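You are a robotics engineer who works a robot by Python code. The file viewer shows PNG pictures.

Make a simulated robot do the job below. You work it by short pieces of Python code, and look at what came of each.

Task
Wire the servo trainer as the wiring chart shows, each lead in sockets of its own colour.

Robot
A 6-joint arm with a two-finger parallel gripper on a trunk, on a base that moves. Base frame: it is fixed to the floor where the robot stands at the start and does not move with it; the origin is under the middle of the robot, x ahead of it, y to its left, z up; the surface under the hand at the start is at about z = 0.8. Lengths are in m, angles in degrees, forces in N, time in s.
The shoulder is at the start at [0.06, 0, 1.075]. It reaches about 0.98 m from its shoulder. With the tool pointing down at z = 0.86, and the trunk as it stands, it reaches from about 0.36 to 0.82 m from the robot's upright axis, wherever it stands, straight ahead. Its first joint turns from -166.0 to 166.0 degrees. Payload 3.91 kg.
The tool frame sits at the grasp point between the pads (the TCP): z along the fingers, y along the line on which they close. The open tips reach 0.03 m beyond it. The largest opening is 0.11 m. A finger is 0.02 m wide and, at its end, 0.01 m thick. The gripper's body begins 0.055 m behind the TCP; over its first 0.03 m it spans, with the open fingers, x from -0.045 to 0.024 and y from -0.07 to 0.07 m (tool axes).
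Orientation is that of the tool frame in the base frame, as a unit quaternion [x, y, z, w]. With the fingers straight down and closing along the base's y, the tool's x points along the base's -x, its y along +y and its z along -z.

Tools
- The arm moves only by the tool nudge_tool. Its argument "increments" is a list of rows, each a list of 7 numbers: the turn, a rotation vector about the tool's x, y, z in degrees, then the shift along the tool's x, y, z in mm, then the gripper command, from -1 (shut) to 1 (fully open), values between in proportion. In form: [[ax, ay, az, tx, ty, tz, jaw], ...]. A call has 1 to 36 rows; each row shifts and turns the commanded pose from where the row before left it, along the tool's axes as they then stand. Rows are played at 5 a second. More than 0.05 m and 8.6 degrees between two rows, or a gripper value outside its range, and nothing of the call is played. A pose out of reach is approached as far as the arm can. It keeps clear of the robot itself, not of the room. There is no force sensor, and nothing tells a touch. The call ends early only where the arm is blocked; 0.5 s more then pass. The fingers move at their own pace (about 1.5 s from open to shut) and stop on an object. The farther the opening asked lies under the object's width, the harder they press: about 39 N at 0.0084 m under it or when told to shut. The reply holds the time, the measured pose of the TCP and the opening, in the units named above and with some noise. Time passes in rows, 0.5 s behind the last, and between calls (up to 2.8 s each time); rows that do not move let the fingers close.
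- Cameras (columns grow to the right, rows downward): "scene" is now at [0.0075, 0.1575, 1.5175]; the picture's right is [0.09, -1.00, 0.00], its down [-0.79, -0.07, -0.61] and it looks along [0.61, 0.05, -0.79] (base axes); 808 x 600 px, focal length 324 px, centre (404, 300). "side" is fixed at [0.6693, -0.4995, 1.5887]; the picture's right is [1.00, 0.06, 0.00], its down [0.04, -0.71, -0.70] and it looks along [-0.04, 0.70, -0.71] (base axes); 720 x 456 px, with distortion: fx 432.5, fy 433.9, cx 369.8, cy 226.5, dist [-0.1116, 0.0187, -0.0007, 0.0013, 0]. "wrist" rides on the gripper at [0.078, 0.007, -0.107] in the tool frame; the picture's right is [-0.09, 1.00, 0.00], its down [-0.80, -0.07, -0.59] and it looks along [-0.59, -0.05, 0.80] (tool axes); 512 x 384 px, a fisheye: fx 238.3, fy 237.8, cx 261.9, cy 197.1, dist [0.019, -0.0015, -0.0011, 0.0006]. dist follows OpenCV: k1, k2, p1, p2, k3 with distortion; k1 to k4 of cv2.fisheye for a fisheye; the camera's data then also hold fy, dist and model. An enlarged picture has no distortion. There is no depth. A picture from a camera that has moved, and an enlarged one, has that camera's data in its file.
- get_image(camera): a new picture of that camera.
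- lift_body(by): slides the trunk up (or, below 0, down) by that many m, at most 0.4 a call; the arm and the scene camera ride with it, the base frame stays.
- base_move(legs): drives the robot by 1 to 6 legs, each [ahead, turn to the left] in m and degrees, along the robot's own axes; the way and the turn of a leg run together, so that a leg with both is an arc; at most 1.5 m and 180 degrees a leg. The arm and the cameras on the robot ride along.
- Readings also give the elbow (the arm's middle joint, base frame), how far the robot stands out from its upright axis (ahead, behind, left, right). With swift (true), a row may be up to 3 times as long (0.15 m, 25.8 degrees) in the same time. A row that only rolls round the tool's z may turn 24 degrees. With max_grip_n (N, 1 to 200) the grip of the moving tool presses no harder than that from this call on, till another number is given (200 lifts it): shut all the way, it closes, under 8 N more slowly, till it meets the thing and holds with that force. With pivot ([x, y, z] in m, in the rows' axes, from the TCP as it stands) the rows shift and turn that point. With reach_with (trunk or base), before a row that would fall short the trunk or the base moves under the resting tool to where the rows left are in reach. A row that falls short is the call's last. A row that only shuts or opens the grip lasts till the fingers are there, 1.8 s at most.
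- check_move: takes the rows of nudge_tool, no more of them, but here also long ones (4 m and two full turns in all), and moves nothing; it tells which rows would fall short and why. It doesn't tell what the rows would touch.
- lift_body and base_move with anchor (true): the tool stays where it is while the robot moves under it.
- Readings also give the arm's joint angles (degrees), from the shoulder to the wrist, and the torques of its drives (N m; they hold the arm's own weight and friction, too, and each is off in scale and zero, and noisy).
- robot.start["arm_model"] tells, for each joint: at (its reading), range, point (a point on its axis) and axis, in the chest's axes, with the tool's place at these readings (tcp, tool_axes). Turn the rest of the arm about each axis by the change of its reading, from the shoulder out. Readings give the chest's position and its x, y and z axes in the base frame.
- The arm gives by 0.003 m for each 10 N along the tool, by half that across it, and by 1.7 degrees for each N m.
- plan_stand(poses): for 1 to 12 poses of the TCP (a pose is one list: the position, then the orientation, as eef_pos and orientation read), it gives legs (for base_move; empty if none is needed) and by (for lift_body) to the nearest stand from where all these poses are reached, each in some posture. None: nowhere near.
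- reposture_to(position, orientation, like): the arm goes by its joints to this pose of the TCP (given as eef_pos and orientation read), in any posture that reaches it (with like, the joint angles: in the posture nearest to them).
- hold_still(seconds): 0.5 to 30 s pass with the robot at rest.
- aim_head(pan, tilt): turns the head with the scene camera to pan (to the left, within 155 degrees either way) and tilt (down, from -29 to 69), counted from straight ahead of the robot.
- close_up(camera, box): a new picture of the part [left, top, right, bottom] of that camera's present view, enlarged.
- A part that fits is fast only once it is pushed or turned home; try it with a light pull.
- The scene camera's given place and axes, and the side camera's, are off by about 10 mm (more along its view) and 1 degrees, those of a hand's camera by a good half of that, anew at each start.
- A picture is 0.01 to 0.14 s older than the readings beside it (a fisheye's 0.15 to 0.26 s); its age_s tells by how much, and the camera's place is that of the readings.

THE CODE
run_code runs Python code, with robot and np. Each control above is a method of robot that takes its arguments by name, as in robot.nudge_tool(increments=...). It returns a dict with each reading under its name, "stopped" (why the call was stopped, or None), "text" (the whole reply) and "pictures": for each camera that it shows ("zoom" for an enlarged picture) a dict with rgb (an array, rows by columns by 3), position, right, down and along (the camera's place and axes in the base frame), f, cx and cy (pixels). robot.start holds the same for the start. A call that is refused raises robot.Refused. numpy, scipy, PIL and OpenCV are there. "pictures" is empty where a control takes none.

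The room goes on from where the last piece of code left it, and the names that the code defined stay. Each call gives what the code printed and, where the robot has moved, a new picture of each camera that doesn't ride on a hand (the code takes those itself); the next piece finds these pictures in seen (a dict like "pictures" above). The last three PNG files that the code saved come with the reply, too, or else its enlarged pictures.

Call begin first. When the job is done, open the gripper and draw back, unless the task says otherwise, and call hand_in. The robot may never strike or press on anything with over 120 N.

Request:
begin()

```text
The code runs in /workdir/runs/start0.
time_s: 0.0
eef_pos: [0.4811, -0.127, 1.0569]
orientation: [0.0, 1.0, 0.001, 0.0]
opening: 0.11
joint angles: [16.8, 12.4, 0.0, 115.2, 0.0, 52.5, -16.8]
joint torques: [0.59, -18.97, -0.06, -3.92, -0.14, -0.04, -0.04]
elbow: [0.1778, -0.0344, 1.4603]
trunk travel left (down, up): [-0.5, 0.11]
robot x, y, heading: [-0.0038, -0.0011, 0.1]
stands out: [0.535, 0.26, 0.263, 0.263]
chest position: [0.0007, 0.0006, 1.0748]
chest axes: [[1.0, 0.0, -0.0001], [0.0, 1.0, 0.0], [0.0001, 0.0, 1.0]]
head pan, tilt: [5.1, 52.2]
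at 0 s; pictures: scene, side
```

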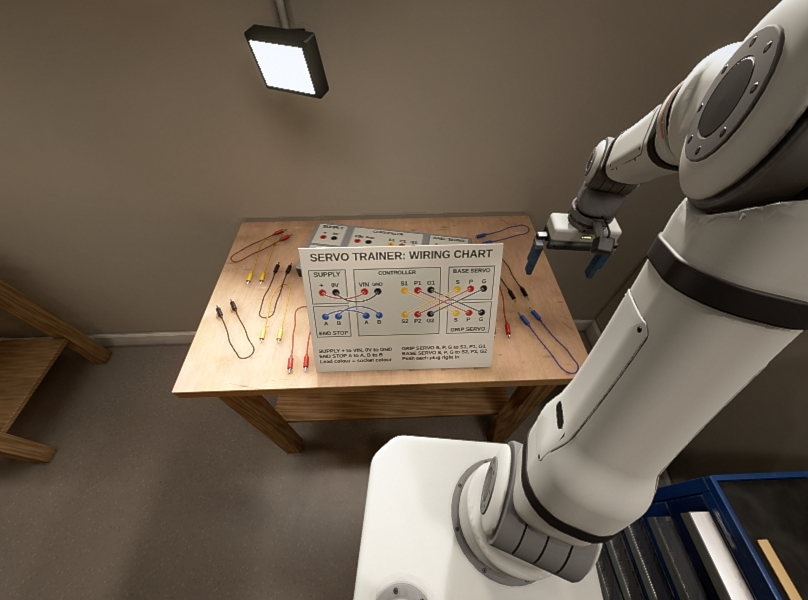

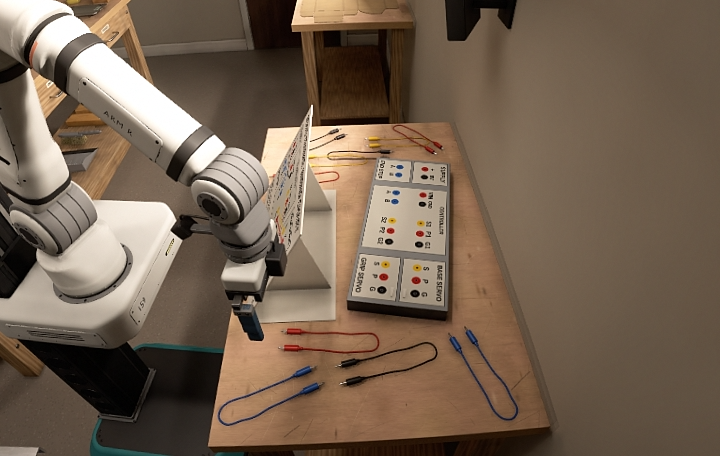

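```python
from PIL import Image
import os
print(robot.start.keys())
print(robot.start['arm_model'])
print(robot.start['text'])
def save(p,name):
    Image.fromarray(p['rgb']).save(name)
r=robot.close_up(camera='scene',box=[290,230,510,380]); save(r['pictures']['zoom'],'a.png'); print(r['text']); print({k:v for k,v in r['pictures']['zoom'].items() if k!='rgb'}, r['pictures']['zoom']['rgb'].shape)
r=robot.close_up(camera='side',box=[300,110,500,330]); save(r['pictures']['zoom'],'b.png')
r=robot.get_image(camera='wrist'); save(r['pictures']['wrist'],'c.png'); print(r['text']);print({k:v for k,v in r['pictures']['wrist'].items() if k!='rgb'})
```

```text
dict_keys(['stopped', 'text', 'time_s', 'eef_pos', 'orientation', 'opening', 'joint angles', 'joint torques', 'elbow', 'trunk travel left (down, up)', 'robot x, y, heading', 'stands out', 'chest position', 'chest axes', 'head pan, tilt', 'pictures', 'arm_model'])
{'at': [16.78, 12.39, 0.0, 115.15, -0.01, 52.45, -16.78], 'range': [[-164.0, 164.0], [-84.0, 118.0], [0.0, 0.0], [2.0, 147.0], [-164.0, 164.0], [-115.0, 115.0], [-172.0, 172.0]], 'point': [[0.0599, 0.0, -0.1598], [0.0599, 0.0, 0.0002], [0.0845, -0.0074, 0.1174], [0.1774, -0.0355, 0.3827], [0.2893, -0.0692, 0.3406], [0.4803, -0.1268, 0.1872], [0.4803, -0.1268, 0.1172]], 'axis': [[0.0001, 0.0, -1.0], [0.2887, 0.9574, 0.0], [0.0, 0.0, 0.0], [0.2887, 0.9574, 0.0], [0.7591, -0.2289, -0.6094], [0.2887, 0.9574, 0.0], [0.0001, -0.0001, -1.0]], 'slides': [False, False, False, False, False, False, False], 'tcp': [0.4803, -0.1268, -0.0178], 'tool_axes': [[-1.0, -0.0001, -0.0001], [-0.0001, 1.0, -0.0001], [0.0001, -0.0001, -1.0]]}
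time_s: 0.0
eef_pos: [0.4811, -0.127, 1.0569]
orientation: [0.0, 1.0, 0.001, 0.0]
opening: 0.11
joint angles: [16.8, 12.4, 0.0, 115.2, 0.0, 52.5, -16.8]
joint torques: [0.59, -18.97, -0.06, -3.92, -0.14, -0.04, -0.04]
elbow: [0.1778, -0.0344, 1.4603]
trunk travel left (down, up): [-0.5, 0.11]
robot x, y, heading: [-0.0038, -0.0011, 0.1]
stands out: [0.535, 0.26, 0.263, 0.263]
chest position: [0.0007, 0.0006, 1.0748]
chest axes: [[1.0, 0.0, -0.0001], [0.0, 1.0, 0.0], [0.0001, 0.0, 1.0]]
head pan, tilt: [5.1, 52.2]
3.67 times; it has an f, cx and cy of its own
{'position': array([0.0075, 0.1575, 1.5175]), 'right': array([ 0.089, -0.996,  0.   ]), 'down': array([-0.7872, -0.0703, -0.6126]), 'along': array([ 0.6102,  0.0545, -0.7904]), 'f': 1189.5, 'cx': 418.7, 'cy': 281.6, 'age_s': 0.09} (600, 808, 3)
taken
{'position': array([ 0.4025, -0.1197,  1.1638]), 'right': array([ 0.0884,  0.9961, -0.0014]), 'down': array([ 0.8016, -0.0704,  0.5938]), 'along': array([ 0.5914, -0.0536, -0.8047]), 'f': 238.3, 'cx': 261.9, 'cy': 197.1, 'fy': 237.8, 'dist': array([ 0.019 , -0.0015, -0.0011,  0.0006]), 'model': 'fisheye', 'age_s': 0.202}
at 0 s; pictures: a.png, b.png, c.png
```

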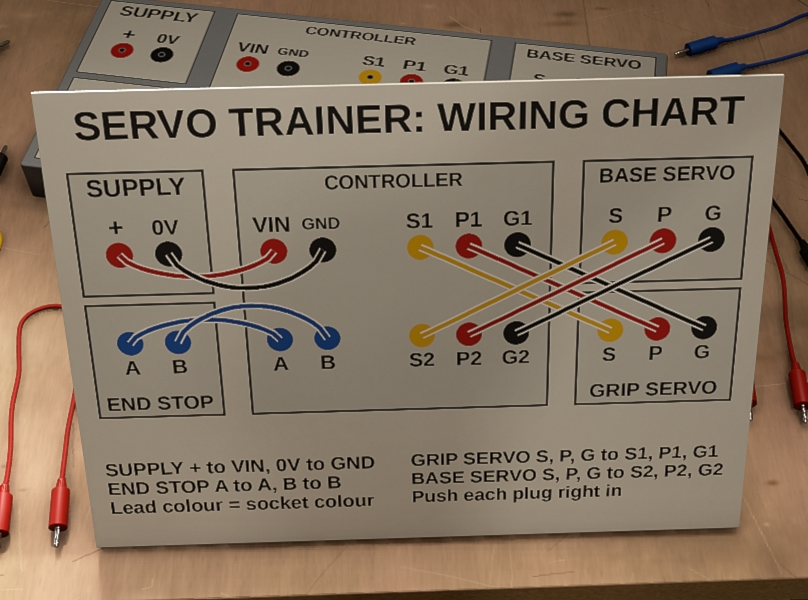

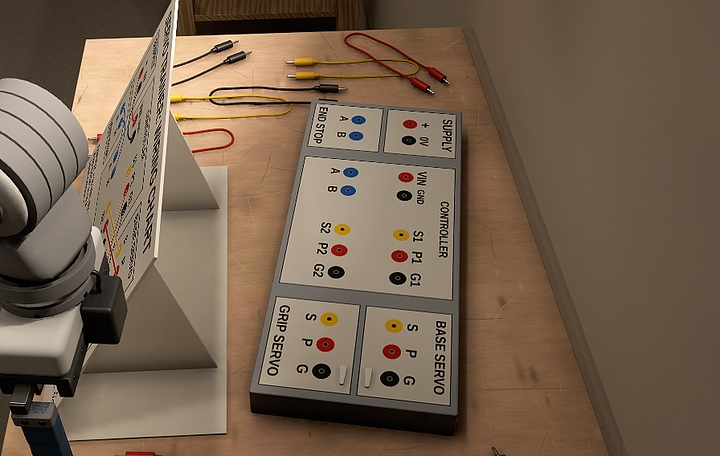

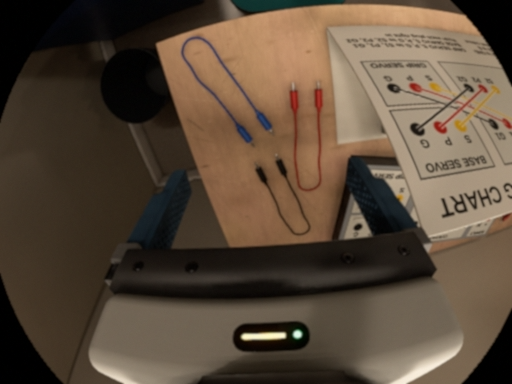

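```python
r=robot.close_up(camera='scene',box=[190,215,340,385]); save(r['pictures']['zoom'],'a.png')
r=robot.close_up(camera='side',box=[200,300,540,450]); save(r['pictures']['zoom'],'b.png')
r=robot.close_up(camera='side',box=[290,110,460,200]); save(r['pictures']['zoom'],'c.png')
import time
```

```text
at 0 s; pictures: a.png, b.png, c.png
```

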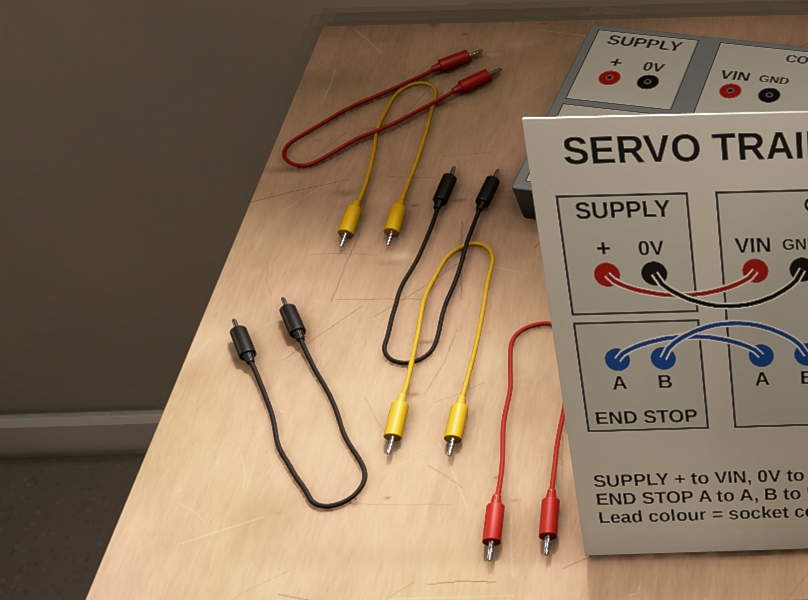

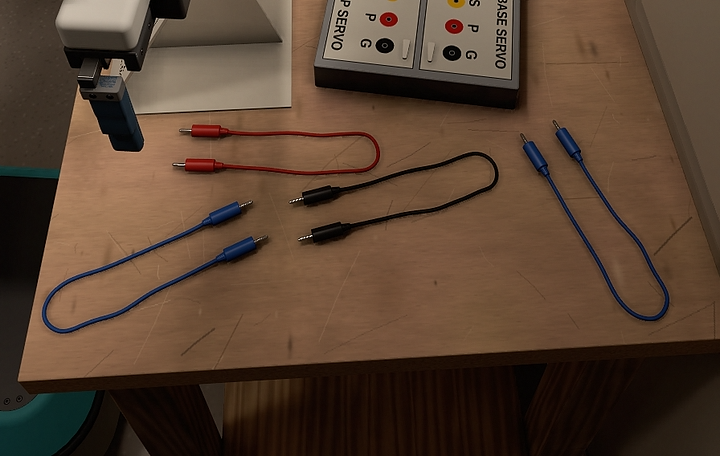

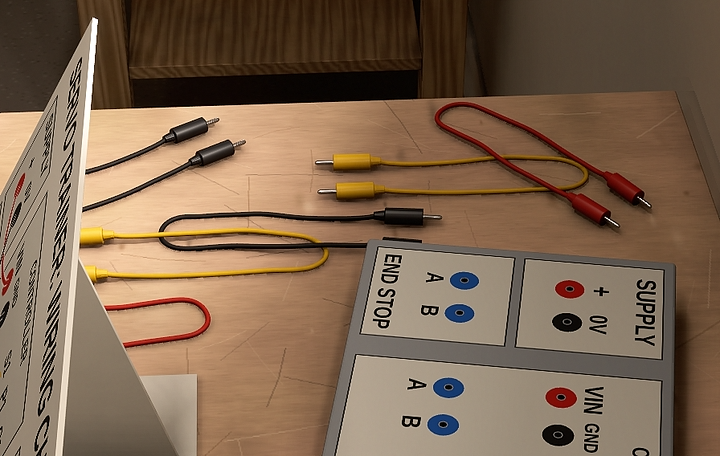

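```python
lib = r'''
import numpy as np, cv2, pickle
from PIL import Image, ImageDraw
from scipy.spatial.transform import Rotation as Rot
from scipy.optimize import least_squares
np.set_printoptions(precision=4,suppress=True,linewidth=160)
def camR(p): return np.array([p['right'],p['down'],p['along']]).T
def ray_c(p,uv):
    uv=np.array(uv,float).reshape(-1,1,2)
    K=np.array([[p['f'],0,p['cx']],[0,p.get('fy',p['f']),p['cy']],[0,0,1.]])
    if p.get('model')=='fisheye':
        xd=(uv[:,0,0]-p['cx'])/p['f']; yd=(uv[:,0,1]-p['cy'])/p['fy']
        td=np.hypot(xd,yd); t=td.copy(); k=p['dist']
        for _ in range(10):
            t=td/(1+k[0]*t**2+k[1]*t**4+k[2]*t**6+k[3]*t**8)
        s=np.sin(t)/np.maximum(td,1e-12)
        return np.c_[xd*s,yd*s,np.cos(t)]
    elif 'dist' in p and p['dist'] is not None:
        n=cv2.undistortPoints(uv,K,np.array(p['dist'],float))[:,0]
    else:
        n=np.c_[(uv[:,0,0]-p['cx'])/p['f'],(uv[:,0,1]-p['cy'])/p.get('fy',p['f'])]
    d=np.c_[n,np.ones(len(n))]
    return d/np.linalg.norm(d,axis=1)[:,None]
def ray(p,uv):
    return ray_c(p,uv)@camR(p).T
def onz(p,uv,z):
    d=ray(p,uv); o=np.array(p['position'])
    return np.squeeze(o+d*((z-o[2])/d[:,2])[:,None])
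def proj_c(p,X):
    X=np.array(X,float).reshape(-1,3)
    if p.get('model')=='fisheye':
        r=np.hypot(X[:,0],X[:,1]); t=np.arctan2(r,X[:,2]); k=p['dist']
        td=t*(1+k[0]*t**2+k[1]*t**4+k[2]*t**6+k[3]*t**8)
        s=td/np.maximum(r,1e-12)
        return np.c_[X[:,0]*s*p['f']+p['cx'],X[:,1]*s*p['fy']+p['cy']]
    x=X[:,0]/X[:,2]; y=X[:,1]/X[:,2]
    if 'dist' in p and p['dist'] is not None:
        k1,k2,p1,p2,k3=p['dist']; r2=x*x+y*y
        g=1+k1*r2+k2*r2**2+k3*r2**3
        x,y=x*g+2*p1*x*y+p2*(r2+2*x*x), y*g+p1*(r2+2*y*y)+2*p2*x*y
    return np.c_[x*p['f']+p['cx'],y*p.get('fy',p['f'])+p['cy']]
def proj(p,X):
    X=np.array(X,float).reshape(-1,3)
    return np.squeeze(proj_c(p,(X-p['position'])@camR(p)))
def tri(obs):
    A=np.zeros((3,3)); b=np.zeros(3); L=[]
    for p,uv in obs:
        d=ray(p,uv)[0]; M=np.eye(3)-np.outer(d,d); A+=M; b+=M@p['position']; L.append((M,p['position']))
    X=np.linalg.solve(A,b)
    return X,[round(float(np.linalg.norm(M@(X-o))),4) for M,o in L]
def save(p,name):
    Image.fromarray(p['rgb'] if isinstance(p,dict) else p).save(name)
'''
open('lib.py','w').write(lib); exec(lib)
S=robot.start['pictures']['scene']; D=robot.start['pictures']['side']
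print({k:v for k,v in D.items() if k!='rgb'})
print('chart TL',tri([(S,(299,248)),(D,(312,105))]))
print('chart TR',tri([(S,(503,243)),(D,(301,233))]))
print('+',tri([(S,(323,237)),(D,(425,169))]))
print('table FL',tri([(S,(243,221)),(D,(450,121))]))
print('table NL',tri([(S,(173,391)),(D,(267,127))]))
print('table NR',tri([(S,(600,375)),(D,(209,445))]))
print('table FR',tri([(S,(528,215)),(D,(551,427))]))
for n,uv in dict(baseNR=(335,320),baseFL=(336,190),b3=(270,322)).items(): print(n,onz(D,uv,.8))
for n,uv in dict(NR=(347,299),FR=(448,308),FL=(449,163),NL=(378,158)).items(): print(n,onz(D,uv,.835))
print(onz(S,[(317,372),(491,367)],.8))
```

```text
{'position': array([ 0.6693, -0.4995,  1.5887]), 'right': array([0.9981, 0.062 , 0.    ]), 'down': array([ 0.0443, -0.7126, -0.7002]), 'along': array([-0.0434,  0.6988, -0.714 ]), 'f': 432.5, 'cx': 369.8, 'cy': 226.5, 'fy': 433.9, 'dist': array([-0.1116,  0.0187, -0.0007,  0.0013,  0.    ]), 'model': 'radial', 'age_s': 0.088}
chart TL (array([0.474 , 0.4136, 1.061 ]), [0.0003, 0.0003])
chart TR (array([ 0.5234, -0.0027,  1.061 ]), [0.0027, 0.0027])
+ (array([0.7658, 0.4818, 0.8296]), [0.001, 0.001])
table FL (array([0.8632, 0.7973, 0.7943]), [0.0003, 0.0003])
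table NL (array([0.2497, 0.7116, 0.8021]), [0.0003, 0.0003])
table NR (array([ 0.3748, -0.2798,  0.8008]), [0.0045, 0.0045])
table FR (array([ 0.9905, -0.2036,  0.7849]), [0.0057, 0.0057])
baseNR [ 0.5648 -0.0084  0.8   ]
baseFL [0.5185 0.4084 0.8   ]
b3 [ 0.4274 -0.0232  0.8   ]
NR [0.5888 0.0226 0.835 ]
FR [0.7999 0.0126 0.835 ]
FL [0.8343 0.5059 0.835 ]
NL [0.63   0.5161 0.835 ]
[[ 0.326   0.3948  0.8   ]
 [ 0.3762 -0.0205  0.8   ]]
at 0 s; pictures: none, as the robot has not moved
```

```python
ims=[];room={}
for pan,tilt in [(70,45),(140,45),(-70,45),(-140,45)]:
    r=robot.aim_head(pan=pan,tilt=tilt)
    p=r['pictures'].get('scene') or robot.get_image(camera='scene')['pictures']['scene']
    room[pan]=p; ims.append(p['rgb']); print(r['time_s'],r['eef_pos'],r['orientation'],r['robot x, y, heading'],r['chest position'],r['joint angles'], p['position'])
save(np.vstack([np.hstack(ims[:2]),np.hstack(ims[2:])]),'a.png')
r=robot.aim_head(pan=10,tilt=40); print(r['text'])
print('lamp',tri([(S,(322,98)),(D,(465,40))]), tri([(S,(270,88)),(D,(448,40))]))
```

```text
1.8 [0.4811, -0.127, 1.0569] [0.0, 1.0, 0.001, 0.0] [-0.0038, -0.0011, 0.1] [0.0007, 0.0006, 1.0748] [16.8, 12.4, 0.0, 115.2, 0.0, 52.5, -16.8] [-0.0449  0.2364  1.5285]
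3.6 [0.4811, -0.127, 1.0569] [0.0, 1.0, 0.001, 0.0] [-0.0038, -0.0011, 0.1] [0.0007, 0.0006, 1.0748] [16.8, 12.4, 0.0, 115.2, 0.0, 52.5, -16.8] [-0.1467  0.2092  1.5285]
7.0 [0.4811, -0.127, 1.0569] [0.0, 1.0, 0.001, 0.0] [-0.0038, -0.0011, 0.1] [0.0007, 0.0006, 1.0748] [16.8, 12.4, 0.0, 115.2, 0.0, 52.5, -16.8] [-0.0448  0.0637  1.5285]
8.8 [0.4811, -0.127, 1.0569] [0.0, 1.0, 0.001, 0.0] [-0.0038, -0.0011, 0.1] [0.0007, 0.0006, 1.0748] [16.8, 12.4, 0.0, 115.2, 0.0, 52.5, -16.8] [-0.1468  0.091   1.5285]
time_s: 11.6
eef_pos: [0.4811, -0.127, 1.0569]
orientation: [0.0, 1.0, 0.001, 0.0]
opening: 0.11
joint angles: [16.8, 12.4, 0.0, 115.2, 0.0, 52.5, -16.8]
joint torques: [0.56, -18.73, -0.36, -3.56, -0.07, 0.0, -0.04]
elbow: [0.1778, -0.0344, 1.4603]
trunk travel left (down, up): [-0.5, 0.11]
robot x, y, heading: [-0.0038, -0.0011, 0.1]
stands out: [0.535, 0.26, 0.263, 0.263]
chest position: [0.0007, 0.0006, 1.0748]
chest axes: [[1.0, 0.0, -0.0001], [0.0, 1.0, 0.0], [0.0001, 0.0, 1.0]]
head pan, tilt: [9.9, 40.1]
lamp (array([0.8133, 0.4208, 1.2188]), [0.0063, 0.0063]) (array([0.7936, 0.5207, 1.2112]), [0.0255, 0.0255])
at 12 s; pictures: scene, side, a.png
```

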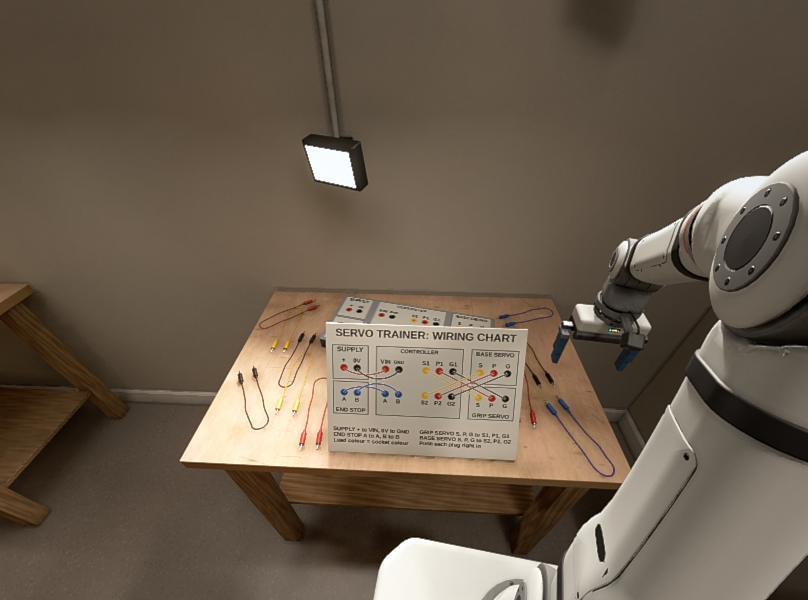

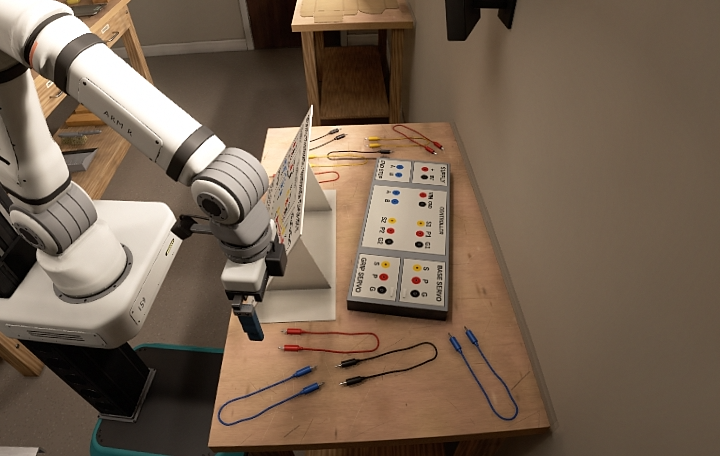

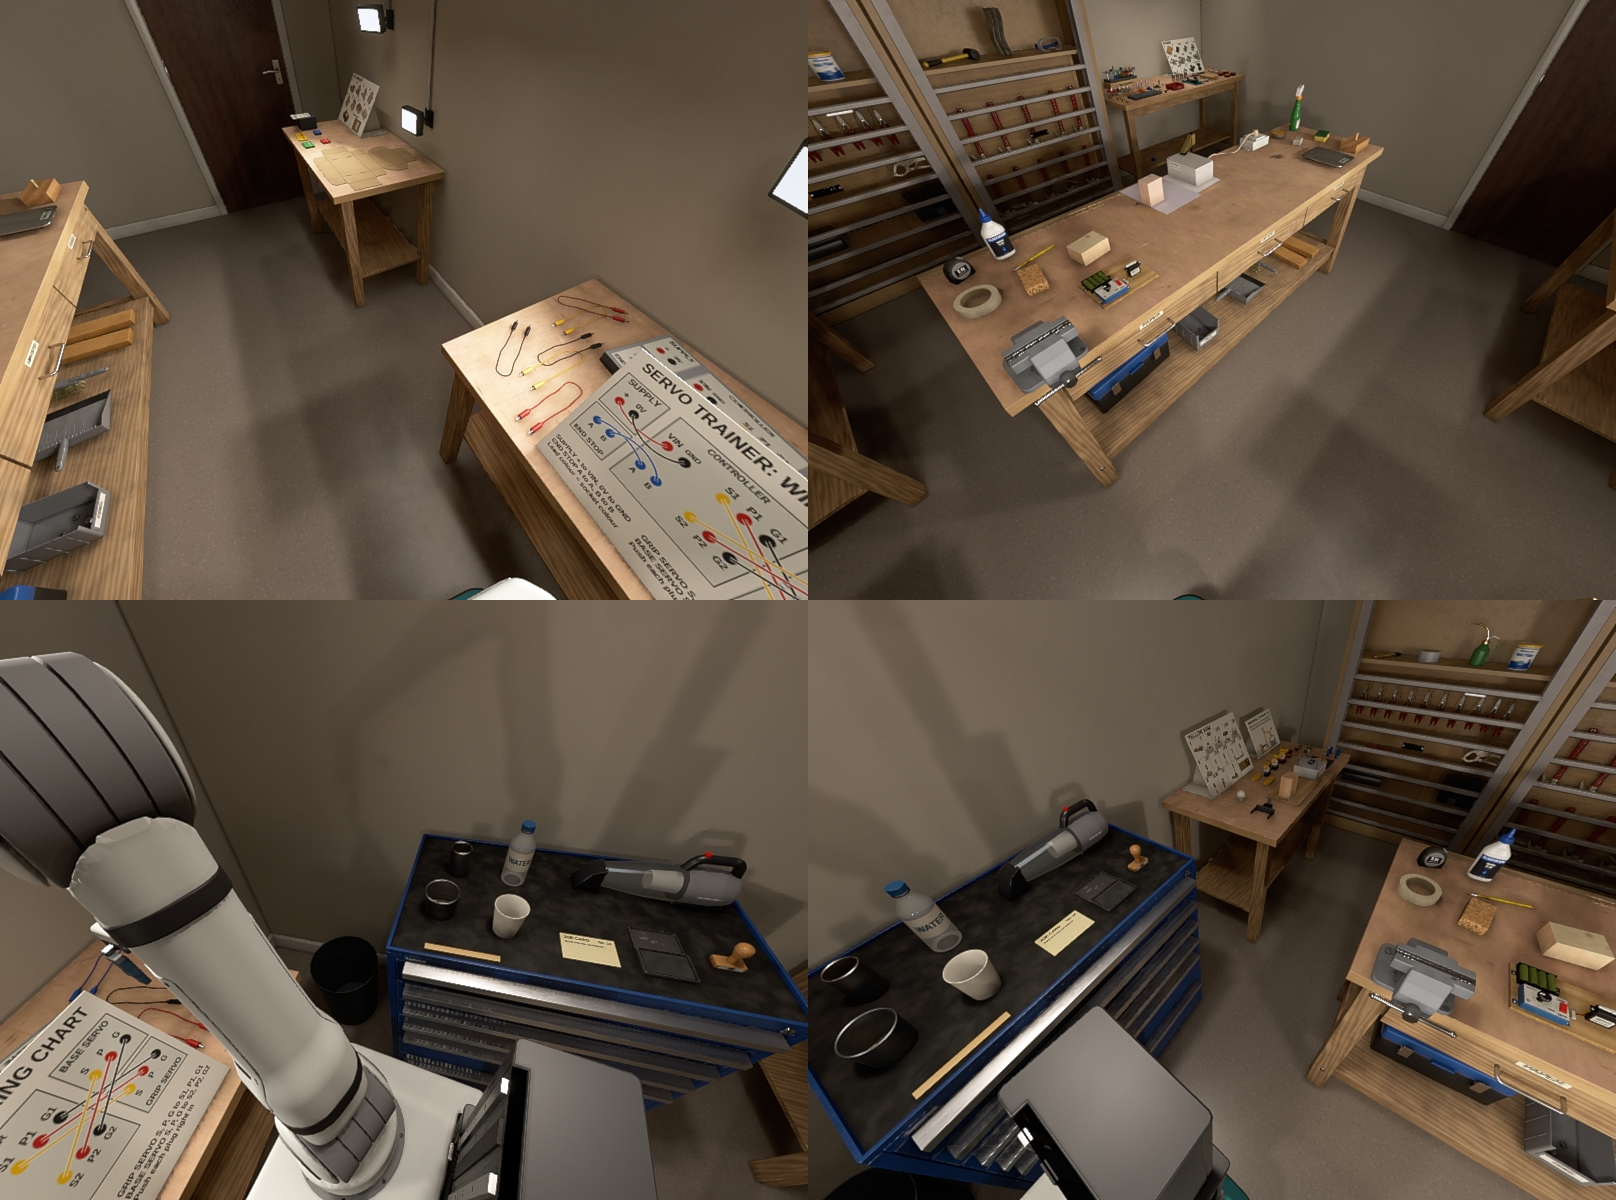

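```python
S2=seen['scene']
print('lamp BR',tri([(S,(322,98)),(S2,(362,191))]))
for nm,a,b in [('BR',(322,98),(466,39)),('BR2',(322,98),(448,40)),('BL',(270,88),(448,40))]: print(nm,tri([(S,a),(D,b)]))
print('lamp BL',tri([(S,(270,88)),(room[70],(770,192))]))
print('cart',onz(room[-70],[(388,347),(425,235),(808,430)],.85),onz(room[-70],[(388,347),(425,235),(808,430)],.95))
print('cart',tri([(room[-70],(511,303)),(room[-140],(970-808,362))]))
print('bench',onz(room[140],[(1008-808,410),(1385-808,147)],.8))
print('legs',onz(S2,[(296,541),(521,553)],0))
print('bin',onz(room[-70],[(345,365)],0.3))
lib2=r'''
AM=robot.start['arm_model']
JI=[0,1,3,4,5,6]
Q0=np.array(AM['at']); PT=np.array(AM['point']); AX=np.array(AM['axis']); RG=np.array(AM['range'])
def fk_all(q):
    # q: 7 angles; returns list of transforms (R,t) after each joint in chest frame
    R=np.eye(3); t=np.zeros(3); out=[]
    for i in range(7):
        if i!=2:
            a=AX[i]/np.linalg.norm(AX[i]); Ri=Rot.from_rotvec(a*np.radians(q[i]-Q0[i])).as_matrix()
            ti=PT[i]-Ri@PT[i]; t=R@ti+t; R=R@Ri
        out.append((R.copy(),t.copy()))
    return out
TA=Rot.from_matrix(np.array(AM['tool_axes']).T).as_matrix()
def fk(q):
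    R,t=fk_all(q)[-1]; return R@np.array(AM['tcp'])+t, R@TA
def chest(r): return np.array(r['chest position']), np.array(r['chest axes']).T
def pose(r): return np.array(r['eef_pos']), Rot.from_quat(r['orientation']).as_matrix()
'''
open('lib2.py','w').write(lib2); exec(lib2)
print(np.linalg.norm(PT[3]-PT[1]),np.linalg.norm(PT[5]-PT[3]))
for q in [[0,0,0,0,0,0,0],[10,0,0,90,0,0,0],[0,0,0,90,0,90,0],[0,0,0,90,20,90,0],[0,0,0,90,0,90,20]]:
    T=fk_all(q); print(q,fk(q)[0],'elbow',T[3][0]@PT[3]+T[3][1],'wr',T[5][0]@PT[5]+T[5][1]); print(fk(q)[1])
r=robot.close_up(camera='scene',box=[280,110,400,210]); save(r['pictures']['zoom'],'a.png'); Zl1=r['pictures']['zoom']
r=robot.close_up(camera='side',box=[420,0,540,70]); save(r['pictures']['zoom'],'b.png'); Zl2=r['pictures']['zoom']
```

```text
lamp BR (array([0.6352, 0.3608, 1.2824]), [0.0024, 0.0024])
BR (array([0.815 , 0.4217, 1.2194]), [0.0075, 0.0075])
BR2 (array([0.7767, 0.4077, 1.2276]), [0.0013, 0.0013])
BL (array([0.7936, 0.5207, 1.2112]), [0.0255, 0.0255])
lamp BL (array([0.8768, 0.5677, 1.2101]), [0.0036, 0.0036])
cart [[ 0.1673 -0.3967  0.85  ]
 [ 0.2309 -0.9179  0.85  ]
 [-0.7477 -0.5006  0.85  ]] [[ 0.1361 -0.3289  0.95  ]
 [ 0.1903 -0.7733  0.95  ]
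 [-0.6441 -0.4174  0.95  ]]
cart (array([-0.1125, -0.6761,  0.8413]), [0.001, 0.001])
bench [[-0.7323  0.0691  0.8   ]
 [-1.0273  2.3075  0.8   ]]
legs [[ 0.3035  0.6452  0.    ]
 [ 0.416  -0.2179  0.    ]]
bin [ 0.4823 -0.6122  0.3   ]
0.40171227265295245 0.37189292813926966
[0, 0, 0, 0, 0, 0, 0] [0.06   0.     0.9751] elbow [ 0.0977 -0.      0.4001] wr [ 0.06   -0.      0.7701]
[[ 1.     -0.0001  0.    ]
 [ 0.0001  1.     -0.    ]
 [-0.      0.      1.    ]]
[10, 0, 0, 90, 0, 0, 0] [ 0.6634 -0.1064  0.4378] elbow [ 0.0971 -0.0066  0.4001] wr [ 0.4615 -0.0708  0.4379]
[[-0.      0.1737  0.9848]
 [ 0.0001  0.9848 -0.1737]
 [-1.      0.0001 -0.    ]]
[0, 0, 0, 90, 0, 90, 0] [0.4677 0.     0.2329] elbow [ 0.0977 -0.      0.4001] wr [ 0.4677 -0.      0.4379]
[[-1.     -0.0001 -0.    ]
 [-0.0001  1.      0.0001]
 [ 0.      0.0001 -1.    ]]
[0, 0, 0, 90, 20, 90, 0] [0.4677 0.0701 0.2453] elbow [ 0.0977 -0.      0.4001] wr [0.4677 0.     0.4379]
[[-1.     -0.0001 -0.    ]
 [-0.0001  0.9397  0.3421]
 [ 0.      0.3421 -0.9397]]
[0, 0, 0, 90, 0, 90, 20] [0.4677 0.     0.2329] elbow [ 0.0977 -0.      0.4001] wr [ 0.4677 -0.      0.4379]
[[-0.9397  0.3419 -0.    ]
 [ 0.3419  0.9397  0.0001]
 [ 0.0001  0.0001 -1.    ]]
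at 12 s; pictures: a.png, b.png
```

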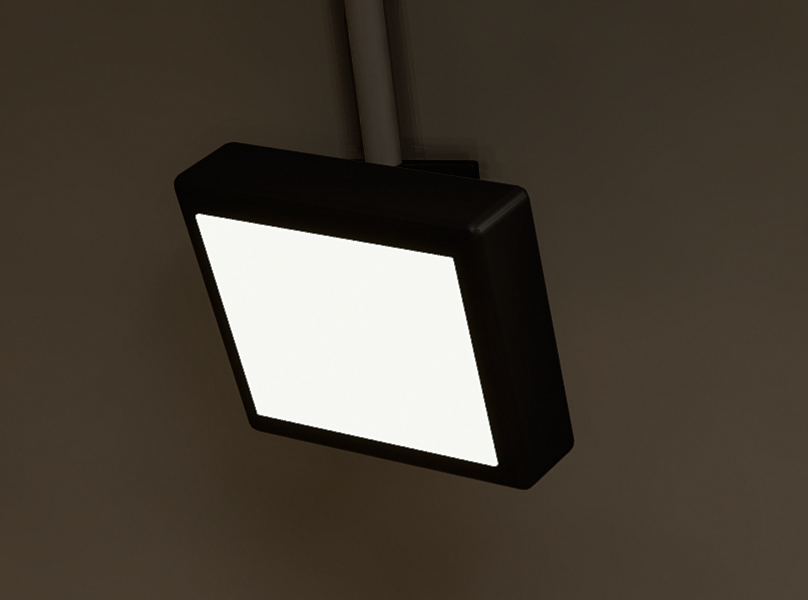

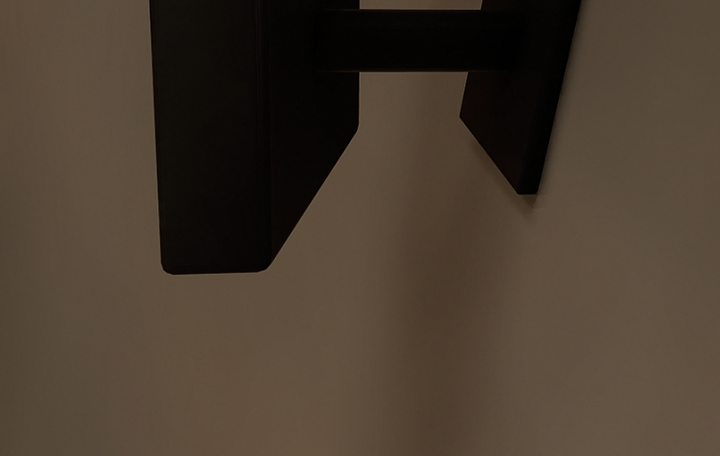

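```python
lib3=r'''
TH=np.radians(7.1)
RT=np.array([[np.cos(TH),-np.sin(TH),0],[np.sin(TH),np.cos(TH),0],[0,0,1]])  # table->base
def T2B(p): return np.array(p,float)@RT.T
def B2T(p): return np.array(p,float)@RT
ST=dict(r=None,jaw=1.0,cmd=None)
def upd(r):
    if 'eef_pos' in r: ST['r']=r
    return r
def ik_all(p,R):
    # p,R in chest frame; returns list of 7-vectors
    w=p-R[:,2]*0.205; d=w-np.array([0.06,0,0.0002])
    L1=np.hypot(0.0377,0.3999); L2=np.hypot(0.0377,0.37); a1=np.arctan2(0.0377,0.3999); a2=np.arctan2(0.0377,0.37)
    rr=np.hypot(d[0],d[1]); Dd=np.hypot(rr,d[2]); out=[]
    if Dd>L1+L2-1e-4: return out
    q1=-np.arctan2(d[1],d[0])
    c=(Dd**2-L1**2-L2**2)/(2*L1*L2); e=np.arccos(np.clip(c,-1,1))
    ang=np.arctan2(rr,d[2])-np.arctan2(L2*np.sin(e),L1+L2*np.cos(e))
    q2=ang-a1; q4=e+a1+a2
    R3=Rot.from_euler('ZY',[-q1,q2+q4]).as_matrix()
    M=R3.T@R
    q6=np.arccos(np.clip(M[2,2],-1,1))
    for s in (1,-1):
        q5=np.arctan2(s*M[1,2],s*M[0,2]); q7=np.arctan2(s*M[2,1],-s*M[2,0])
        out.append(np.degrees([q1,q2,0,q4,q5,s*q6,q7]))
    return out
def margin(q): return min(min(q[i]-RG[i,0],RG[i,1]-q[i]) for i in JI)
def rows_to(p0,R0,p1,R1,jaw,step=0.03,astep=6.0,nmin=1):
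    rv=Rot.from_matrix(R0.T@R1).as_rotvec()
    n=int(max(nmin,np.ceil(np.linalg.norm(p1-p0)/step),np.ceil(np.degrees(np.linalg.norm(rv))/astep)))
    rows=[];Rc=R0
    for i in range(n):
        rows.append(list(np.degrees(rv/n))+list(Rc.T@(p1-p0)/n*1000)+[jaw])
        Rc=Rc@Rot.from_rotvec(rv/n).as_matrix()
    return rows
def Rz(a): return Rot.from_euler('z',a,degrees=True).as_matrix()
def Rtool(az,tilt):
    # table-frame azimuth az of the horizontal part of the fingers' direction; camera on the upper side for tilt>0
    t=np.radians(tilt)
    z=np.array([np.sin(t),0,-np.cos(t)]); x=np.array([np.cos(t),0,np.sin(t)]); y=np.cross(z,x)
    return RT@Rz(az)@np.array([x,y,z]).T
'''
open('lib3.py','w').write(lib3); exec(lib3)
r=upd(robot.hold_still(seconds=0.5))
c,Rc=chest(r); p,R=pose(r)
print(ik_all(Rc.T@(p-c),Rc.T@R))
q=[20,30,0,80,40,50,60]; print(ik_all(*fk(q)))
# target: tool y pointing from the side camera
p1=np.array([0.62,-0.17,1.10]); y=(p1+[0,0,.05]-D['position']); y/=np.linalg.norm(y)
x=np.array([-1.,0,0]); x-=y*(x@y); x/=np.linalg.norm(x); z=np.cross(x,y); R1=np.array([x,y,z]).T; print(R1)
print(ik_all(Rc.T@(p1-c),Rc.T@R1))
rows=rows_to(p,R,p1,R1,1.0); print(len(rows))
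print(robot.check_move(increments=rows)['text'])
```

```text
[array([ 16.9398,  12.4351,   0.    , 115.0868,   0.1403,  52.5061, -17.0252]), array([  16.9398,   12.4351,    0.    ,  115.0868, -179.8597,  -52.5061,  162.9748])]
[array([20.0016, 30.0008,  0.    , 79.9923, 39.9985, 50.0076, 60.007 ]), array([  20.0016,   30.0008,    0.    ,   79.9923, -140.0015,  -50.0076, -119.993 ])]
[[-0.996  -0.0895  0.    ]
 [-0.0537  0.5981 -0.7996]
 [ 0.0716 -0.7964 -0.6006]]
[array([  0.6848,  30.1112,   0.    ,  94.4495, -58.5435,  69.5982,  23.4013]), array([   0.6848,   30.1112,    0.    ,   94.4495,  121.4565,  -69.5982, -156.5987])]
9
every row is in reach
at 12 s; pictures: scene, side
```

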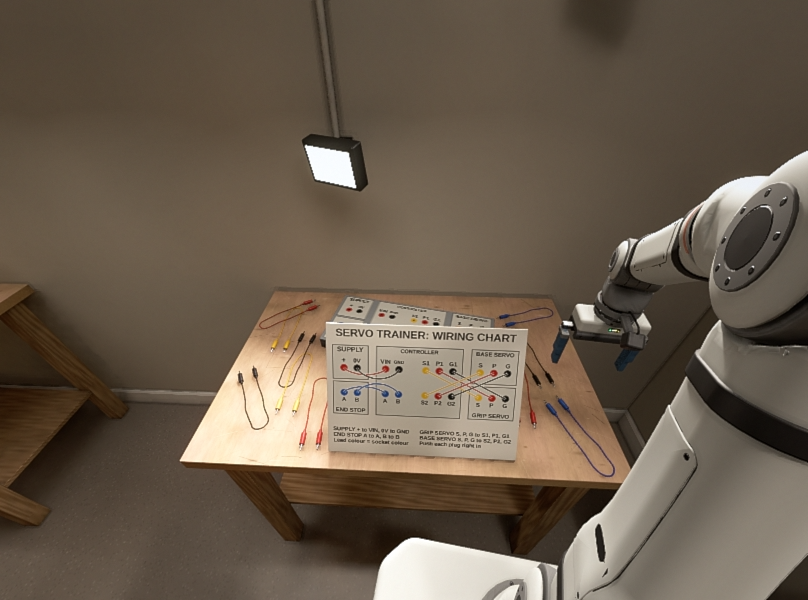

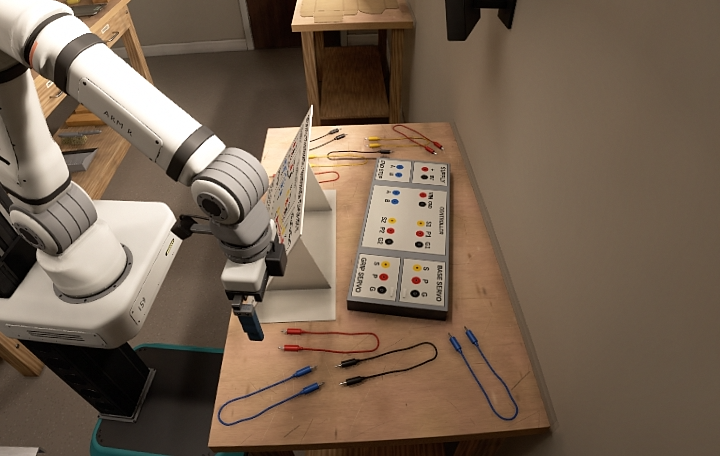

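```python
rows=rows_to(p,R,p1,R1,-0.7)
r=upd(robot.nudge_tool(increments=rows)); print(r['text']); print(r['pictures'].keys())
pp,RR=pose(r); print(pp-p1, np.degrees(Rot.from_matrix(R1.T@RR).as_rotvec()))
def zoom_at(cam,X,half,base=None):
    if base is None: base=robot.get_image(camera=cam)['pictures'][cam]
    u,v=proj(base,X); H,W=base['rgb'].shape[:2]; hv=half*H/W
    u=min(max(u,half),W-half); v=min(max(v,hv),H-hv)
    return robot.close_up(camera=cam,box=[int(round(u-half)),int(round(v-hv)),int(round(u+half)),int(round(v+hv))])['pictures']['zoom']
robot.hold_still(seconds=1)
Z=zoom_at('side',pp-RR[:,2]*0.09,190)
im=Image.fromarray(Z['rgb']).resize((1440,912),Image.LANCZOS); d=ImageDraw.Draw(im)
for xx in np.arange(-0.1,0.121,0.02):
    for zz in np.arange(-0.24,0.041,0.02):
        u,v=proj(Z,pp+RR@[xx,0,zz])*2+0.5; c='red' if abs(xx)<1e-6 or abs(zz)<1e-6 else 'lime'
        d.ellipse([u-2,v-2,u+2,v+2],fill=c)
im.save('a.png')
save(robot.get_image(camera='wrist')['pictures']['wrist'],'b.png')
save(zoom_at('scene',pp-RR[:,2]*0.06,90),'c.png')
```

```text
time_s: 14.3
eef_pos: [0.6195, -0.1696, 1.0992]
orientation: [-0.04, 0.893, -0.449, -0.018]
opening: 0.0166
joint angles: [0.5, 30.2, 0.0, 94.5, -58.9, 69.7, 23.8]
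joint torques: [-0.4, -26.53, -0.32, -3.85, -1.12, 0.39, -0.08]
elbow: [0.2933, -0.0032, 1.4011]
joints allow a turn about the tool's z of: [140.0, -190.0]
trunk travel left (down, up): [-0.5, 0.11]
robot x, y, heading: [-0.0038, -0.0011, 0.1]
stands out: [0.673, 0.26, 0.263, 0.263]
chest position: [0.0006, 0.0005, 1.0748]
chest axes: [[1.0, 0.0, 0.0001], [0.0, 1.0, 0.0001], [-0.0001, -0.0001, 1.0]]
head pan, tilt: [9.9, 40.1]
dict_keys([])
[-0.0005  0.0004 -0.0008] [ 0.3046 -0.1897  0.1131]
at 15 s; pictures: scene, side, a.png, b.png, c.png
```

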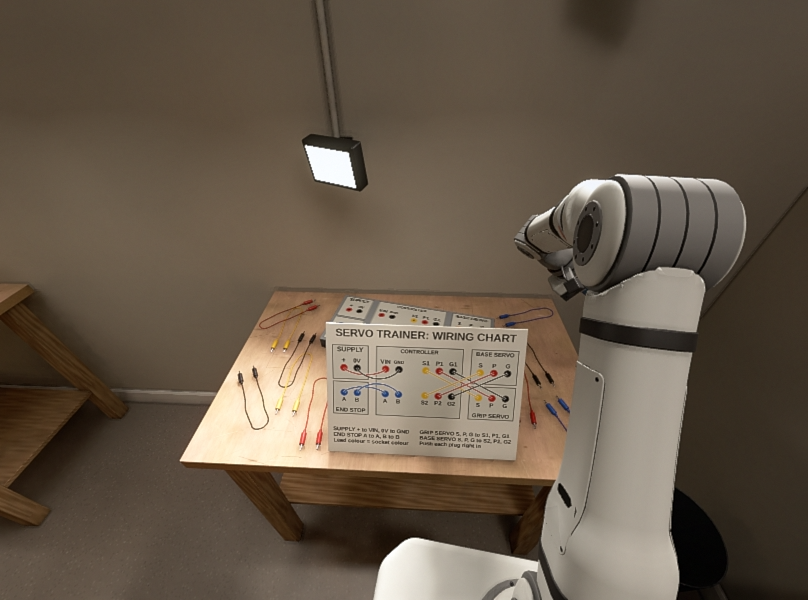

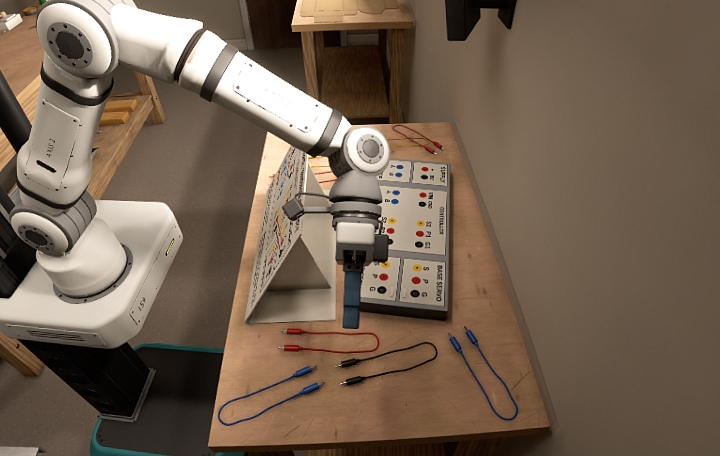

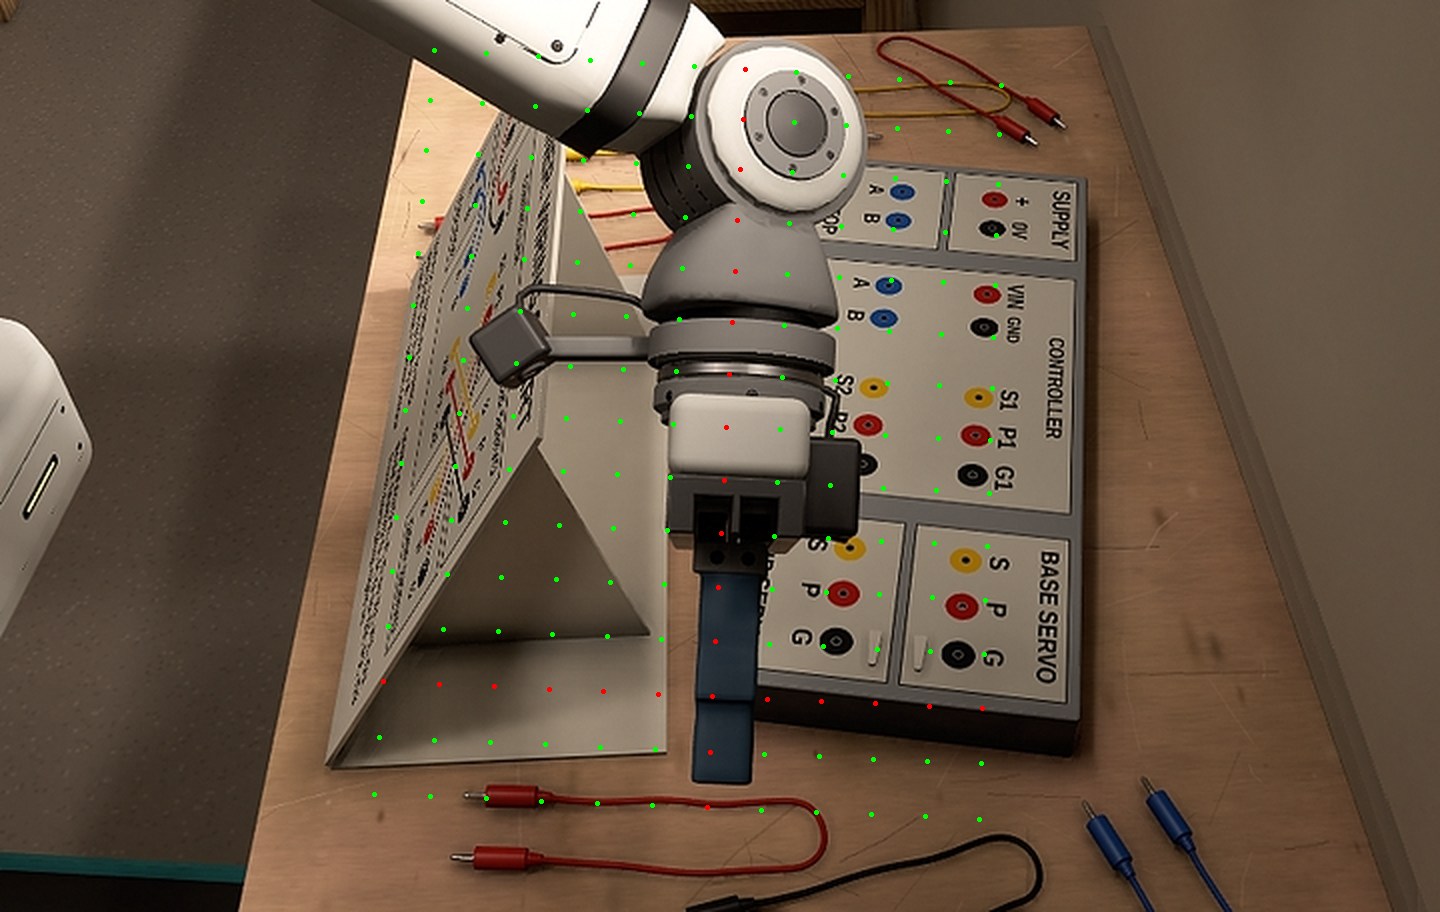

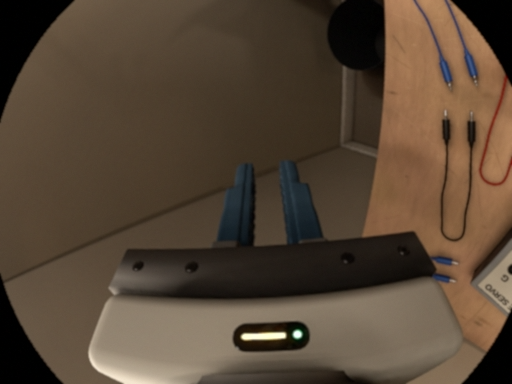

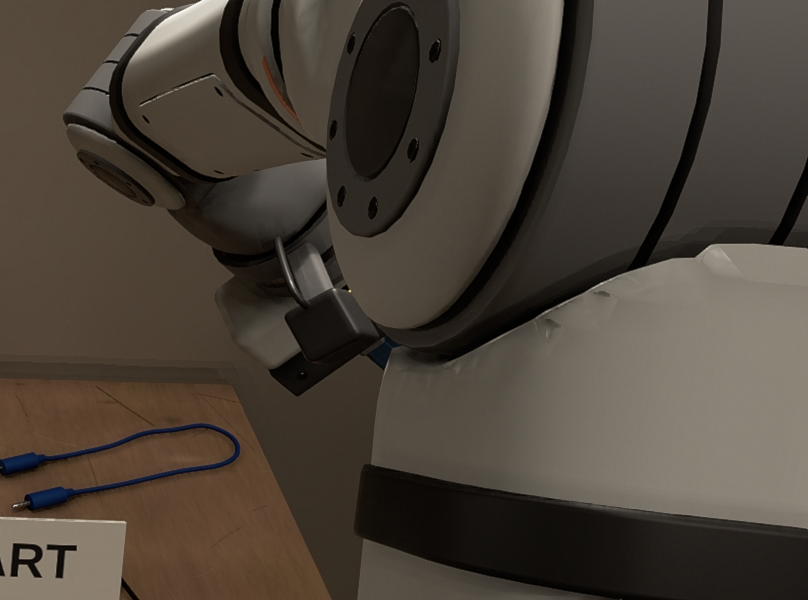

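```python
sock_px={'+':(425,169),'0V':(424,177),'VIN':(423,196),'GND':(422,206),'S1':(420,224),'P1':(420,235),'G1':(419,245),'BS':(417,268),'BP':(416,280),'BG':(415,293),
'EA':(399,167),'EB':(399,175),'CA':(397,193),'CB':(396,202),'S2':(392,221),'P2':(390,231),'G2':(389,242),'GS':(386,264),'GP':(384,276),'GG':(382,289)}
SK={k:onz(D,v,0.83) for k,v in sock_px.items()}
for k,v in SK.items(): print(k,B2T(v))
def zs(u,v): return (190+u*150/808+0, 215+ (v-300)*150/808+85)
plugs={'redR1':[(280,330),(304,331)],'redR2':[(277,348),(302,348)],'blkR1':[(337,365),(359,361)],'blkR2':[(340,384),(364,378)],
'bluN1':[(317,367),(296,375)],'bluN2':[(325,383),(304,392)],'bluF1':[(448,333),(460,352)],'bluF2':[(465,326),(478,345)]}
for k,v in plugs.items():
    a=B2T(onz(D,v,0.806)); d=a[0]-a[1]; print(k,a[0],np.linalg.norm(d),np.degrees(np.arctan2(d[1],d[0])))
plugsS={'redF1':[(279,226),(270,229)],'redF2':[(283,230),(274,233)],'yelF1':[(253,262),(257,252)],'yelF2':[(262,262),(265,252)],'blkM1':[(274,247),(272,254)],'blkM2':[(282,247),(279,255)],
'yelN1':[(262,301),(265,289)],'yelN2':[(274,301),(276,289)],'blkN1':[(233,275),(237,284)],'blkN2':[(243,271),(246,280)],'redN1':[(281,321),(282,308)],'redN2':[(291,320),(293,307)]}
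plugsS={'redF1':[(482,52),(438,66)],'redF2':[(500,70),(458,88)],'yelF1':[(341,247),(355,203)],'yelF2':[(389,245),(399,203)],'blkM1':[(453,167),(440,205)],'blkM2':[(498,169),(482,208)],
'yelN1':[(388,457),(401,400)],'yelN2':[(449,457),(461,402)],'blkN1':[(234,319),(248,360)],'blkN2':[(283,298),(298,338)],'redN1':[(488,561),(496,501)],'redN2':[(546,555),(552,497)]}
sc=600/170
for k,v in plugsS.items():
    uv=[(265+(a-404)/sc,300+(b-300)/sc) for a,b in v]
    a=B2T(onz(S,uv,0.806)); d=a[0]-a[1]; print(k,a[0],np.linalg.norm(d),np.degrees(np.arctan2(d[1],d[0])))
```

```text
+ [0.8186 0.3815 0.83  ]
0V [0.8104 0.3462 0.83  ]
VIN [0.7958 0.2678 0.83  ]
GND [0.7874 0.2295 0.83  ]
S1 [0.7729 0.1651 0.83  ]
P1 [0.7676 0.1281 0.83  ]
G1 [0.7606 0.0961 0.83  ]
BS [0.7464 0.0274 0.83  ]
BP [ 0.7396 -0.006   0.83  ]
BG [ 0.7328 -0.0404  0.83  ]
EA [0.746  0.3949 0.83  ]
EB [0.742 0.359 0.83 ]
CA [0.7284 0.2839 0.83  ]
CB [0.722  0.2488 0.83  ]
S2 [0.7048 0.1798 0.83  ]
P2 [0.6965 0.1459 0.83  ]
G2 [0.6908 0.1101 0.83  ]
GS [0.6778 0.0434 0.83  ]
GP [0.6703 0.0096 0.83  ]
GG [ 0.6631 -0.0254  0.83  ]
redR1 [ 0.4453 -0.1001  0.806 ] 0.050344421110528774 174.44925754499937
redR2 [ 0.4423 -0.1415  0.806 ] 0.05061195042961448 177.26488010085728
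blkR1 [ 0.5627 -0.1846  0.806 ] 0.04365083818828916 -172.01574938812442
blkR2 [ 0.5678 -0.2241  0.806 ] 0.04695790380069221 -168.34497115818297
bluN1 [ 0.5237 -0.1868  0.806 ] 0.0428356259048473 20.091459046583477
bluN2 [ 0.5394 -0.2206  0.806 ] 0.04243102287327643 22.049166047612847
bluF1 [ 0.7916 -0.1281  0.806 ] 0.04749376713051155 109.98034416818749
bluF2 [ 0.8302 -0.1142  0.806 ] 0.048994836984743884 110.66111202462568
redF1 [0.8885 0.5161 0.806 ] 0.04182635004476592 -63.5407414520396
redF2 [0.8622 0.4946 0.806 ] 0.04158895258598683 -55.36866164461406
yelF1 [0.6485 0.5861 0.806 ] 0.04873958350466025 -178.89417588630712
yelF2 [0.6493 0.5474 0.806 ] 0.04670834136001915 -176.867503057505
blkM1 [0.7369 0.513  0.806 ] 0.04447479724234204 -2.5340643047946134
blkM2 [0.7331 0.4737 0.806 ] 0.04563272008379018 -6.738056818152236
yelN1 [0.4493 0.5014 0.806 ] 0.04818763244944373 -177.8776301643725
yelN2 [0.4478 0.458  0.806 ] 0.046371245014170004 -179.25005463202163
blkN1 [0.5772 0.65   0.806 ] 0.045742684396369 30.106652087075243
blkN2 [0.5968 0.618  0.806 ] 0.04584655709664661 29.957194027332342
redN1 [0.3667 0.4157 0.806 ] 0.044891938550411244 -176.6353327275826
redN2 [0.3697 0.3776 0.806 ] 0.0436384522631481 -176.80276512336175
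at 15 s; pictures: none, as the robot has not moved
```

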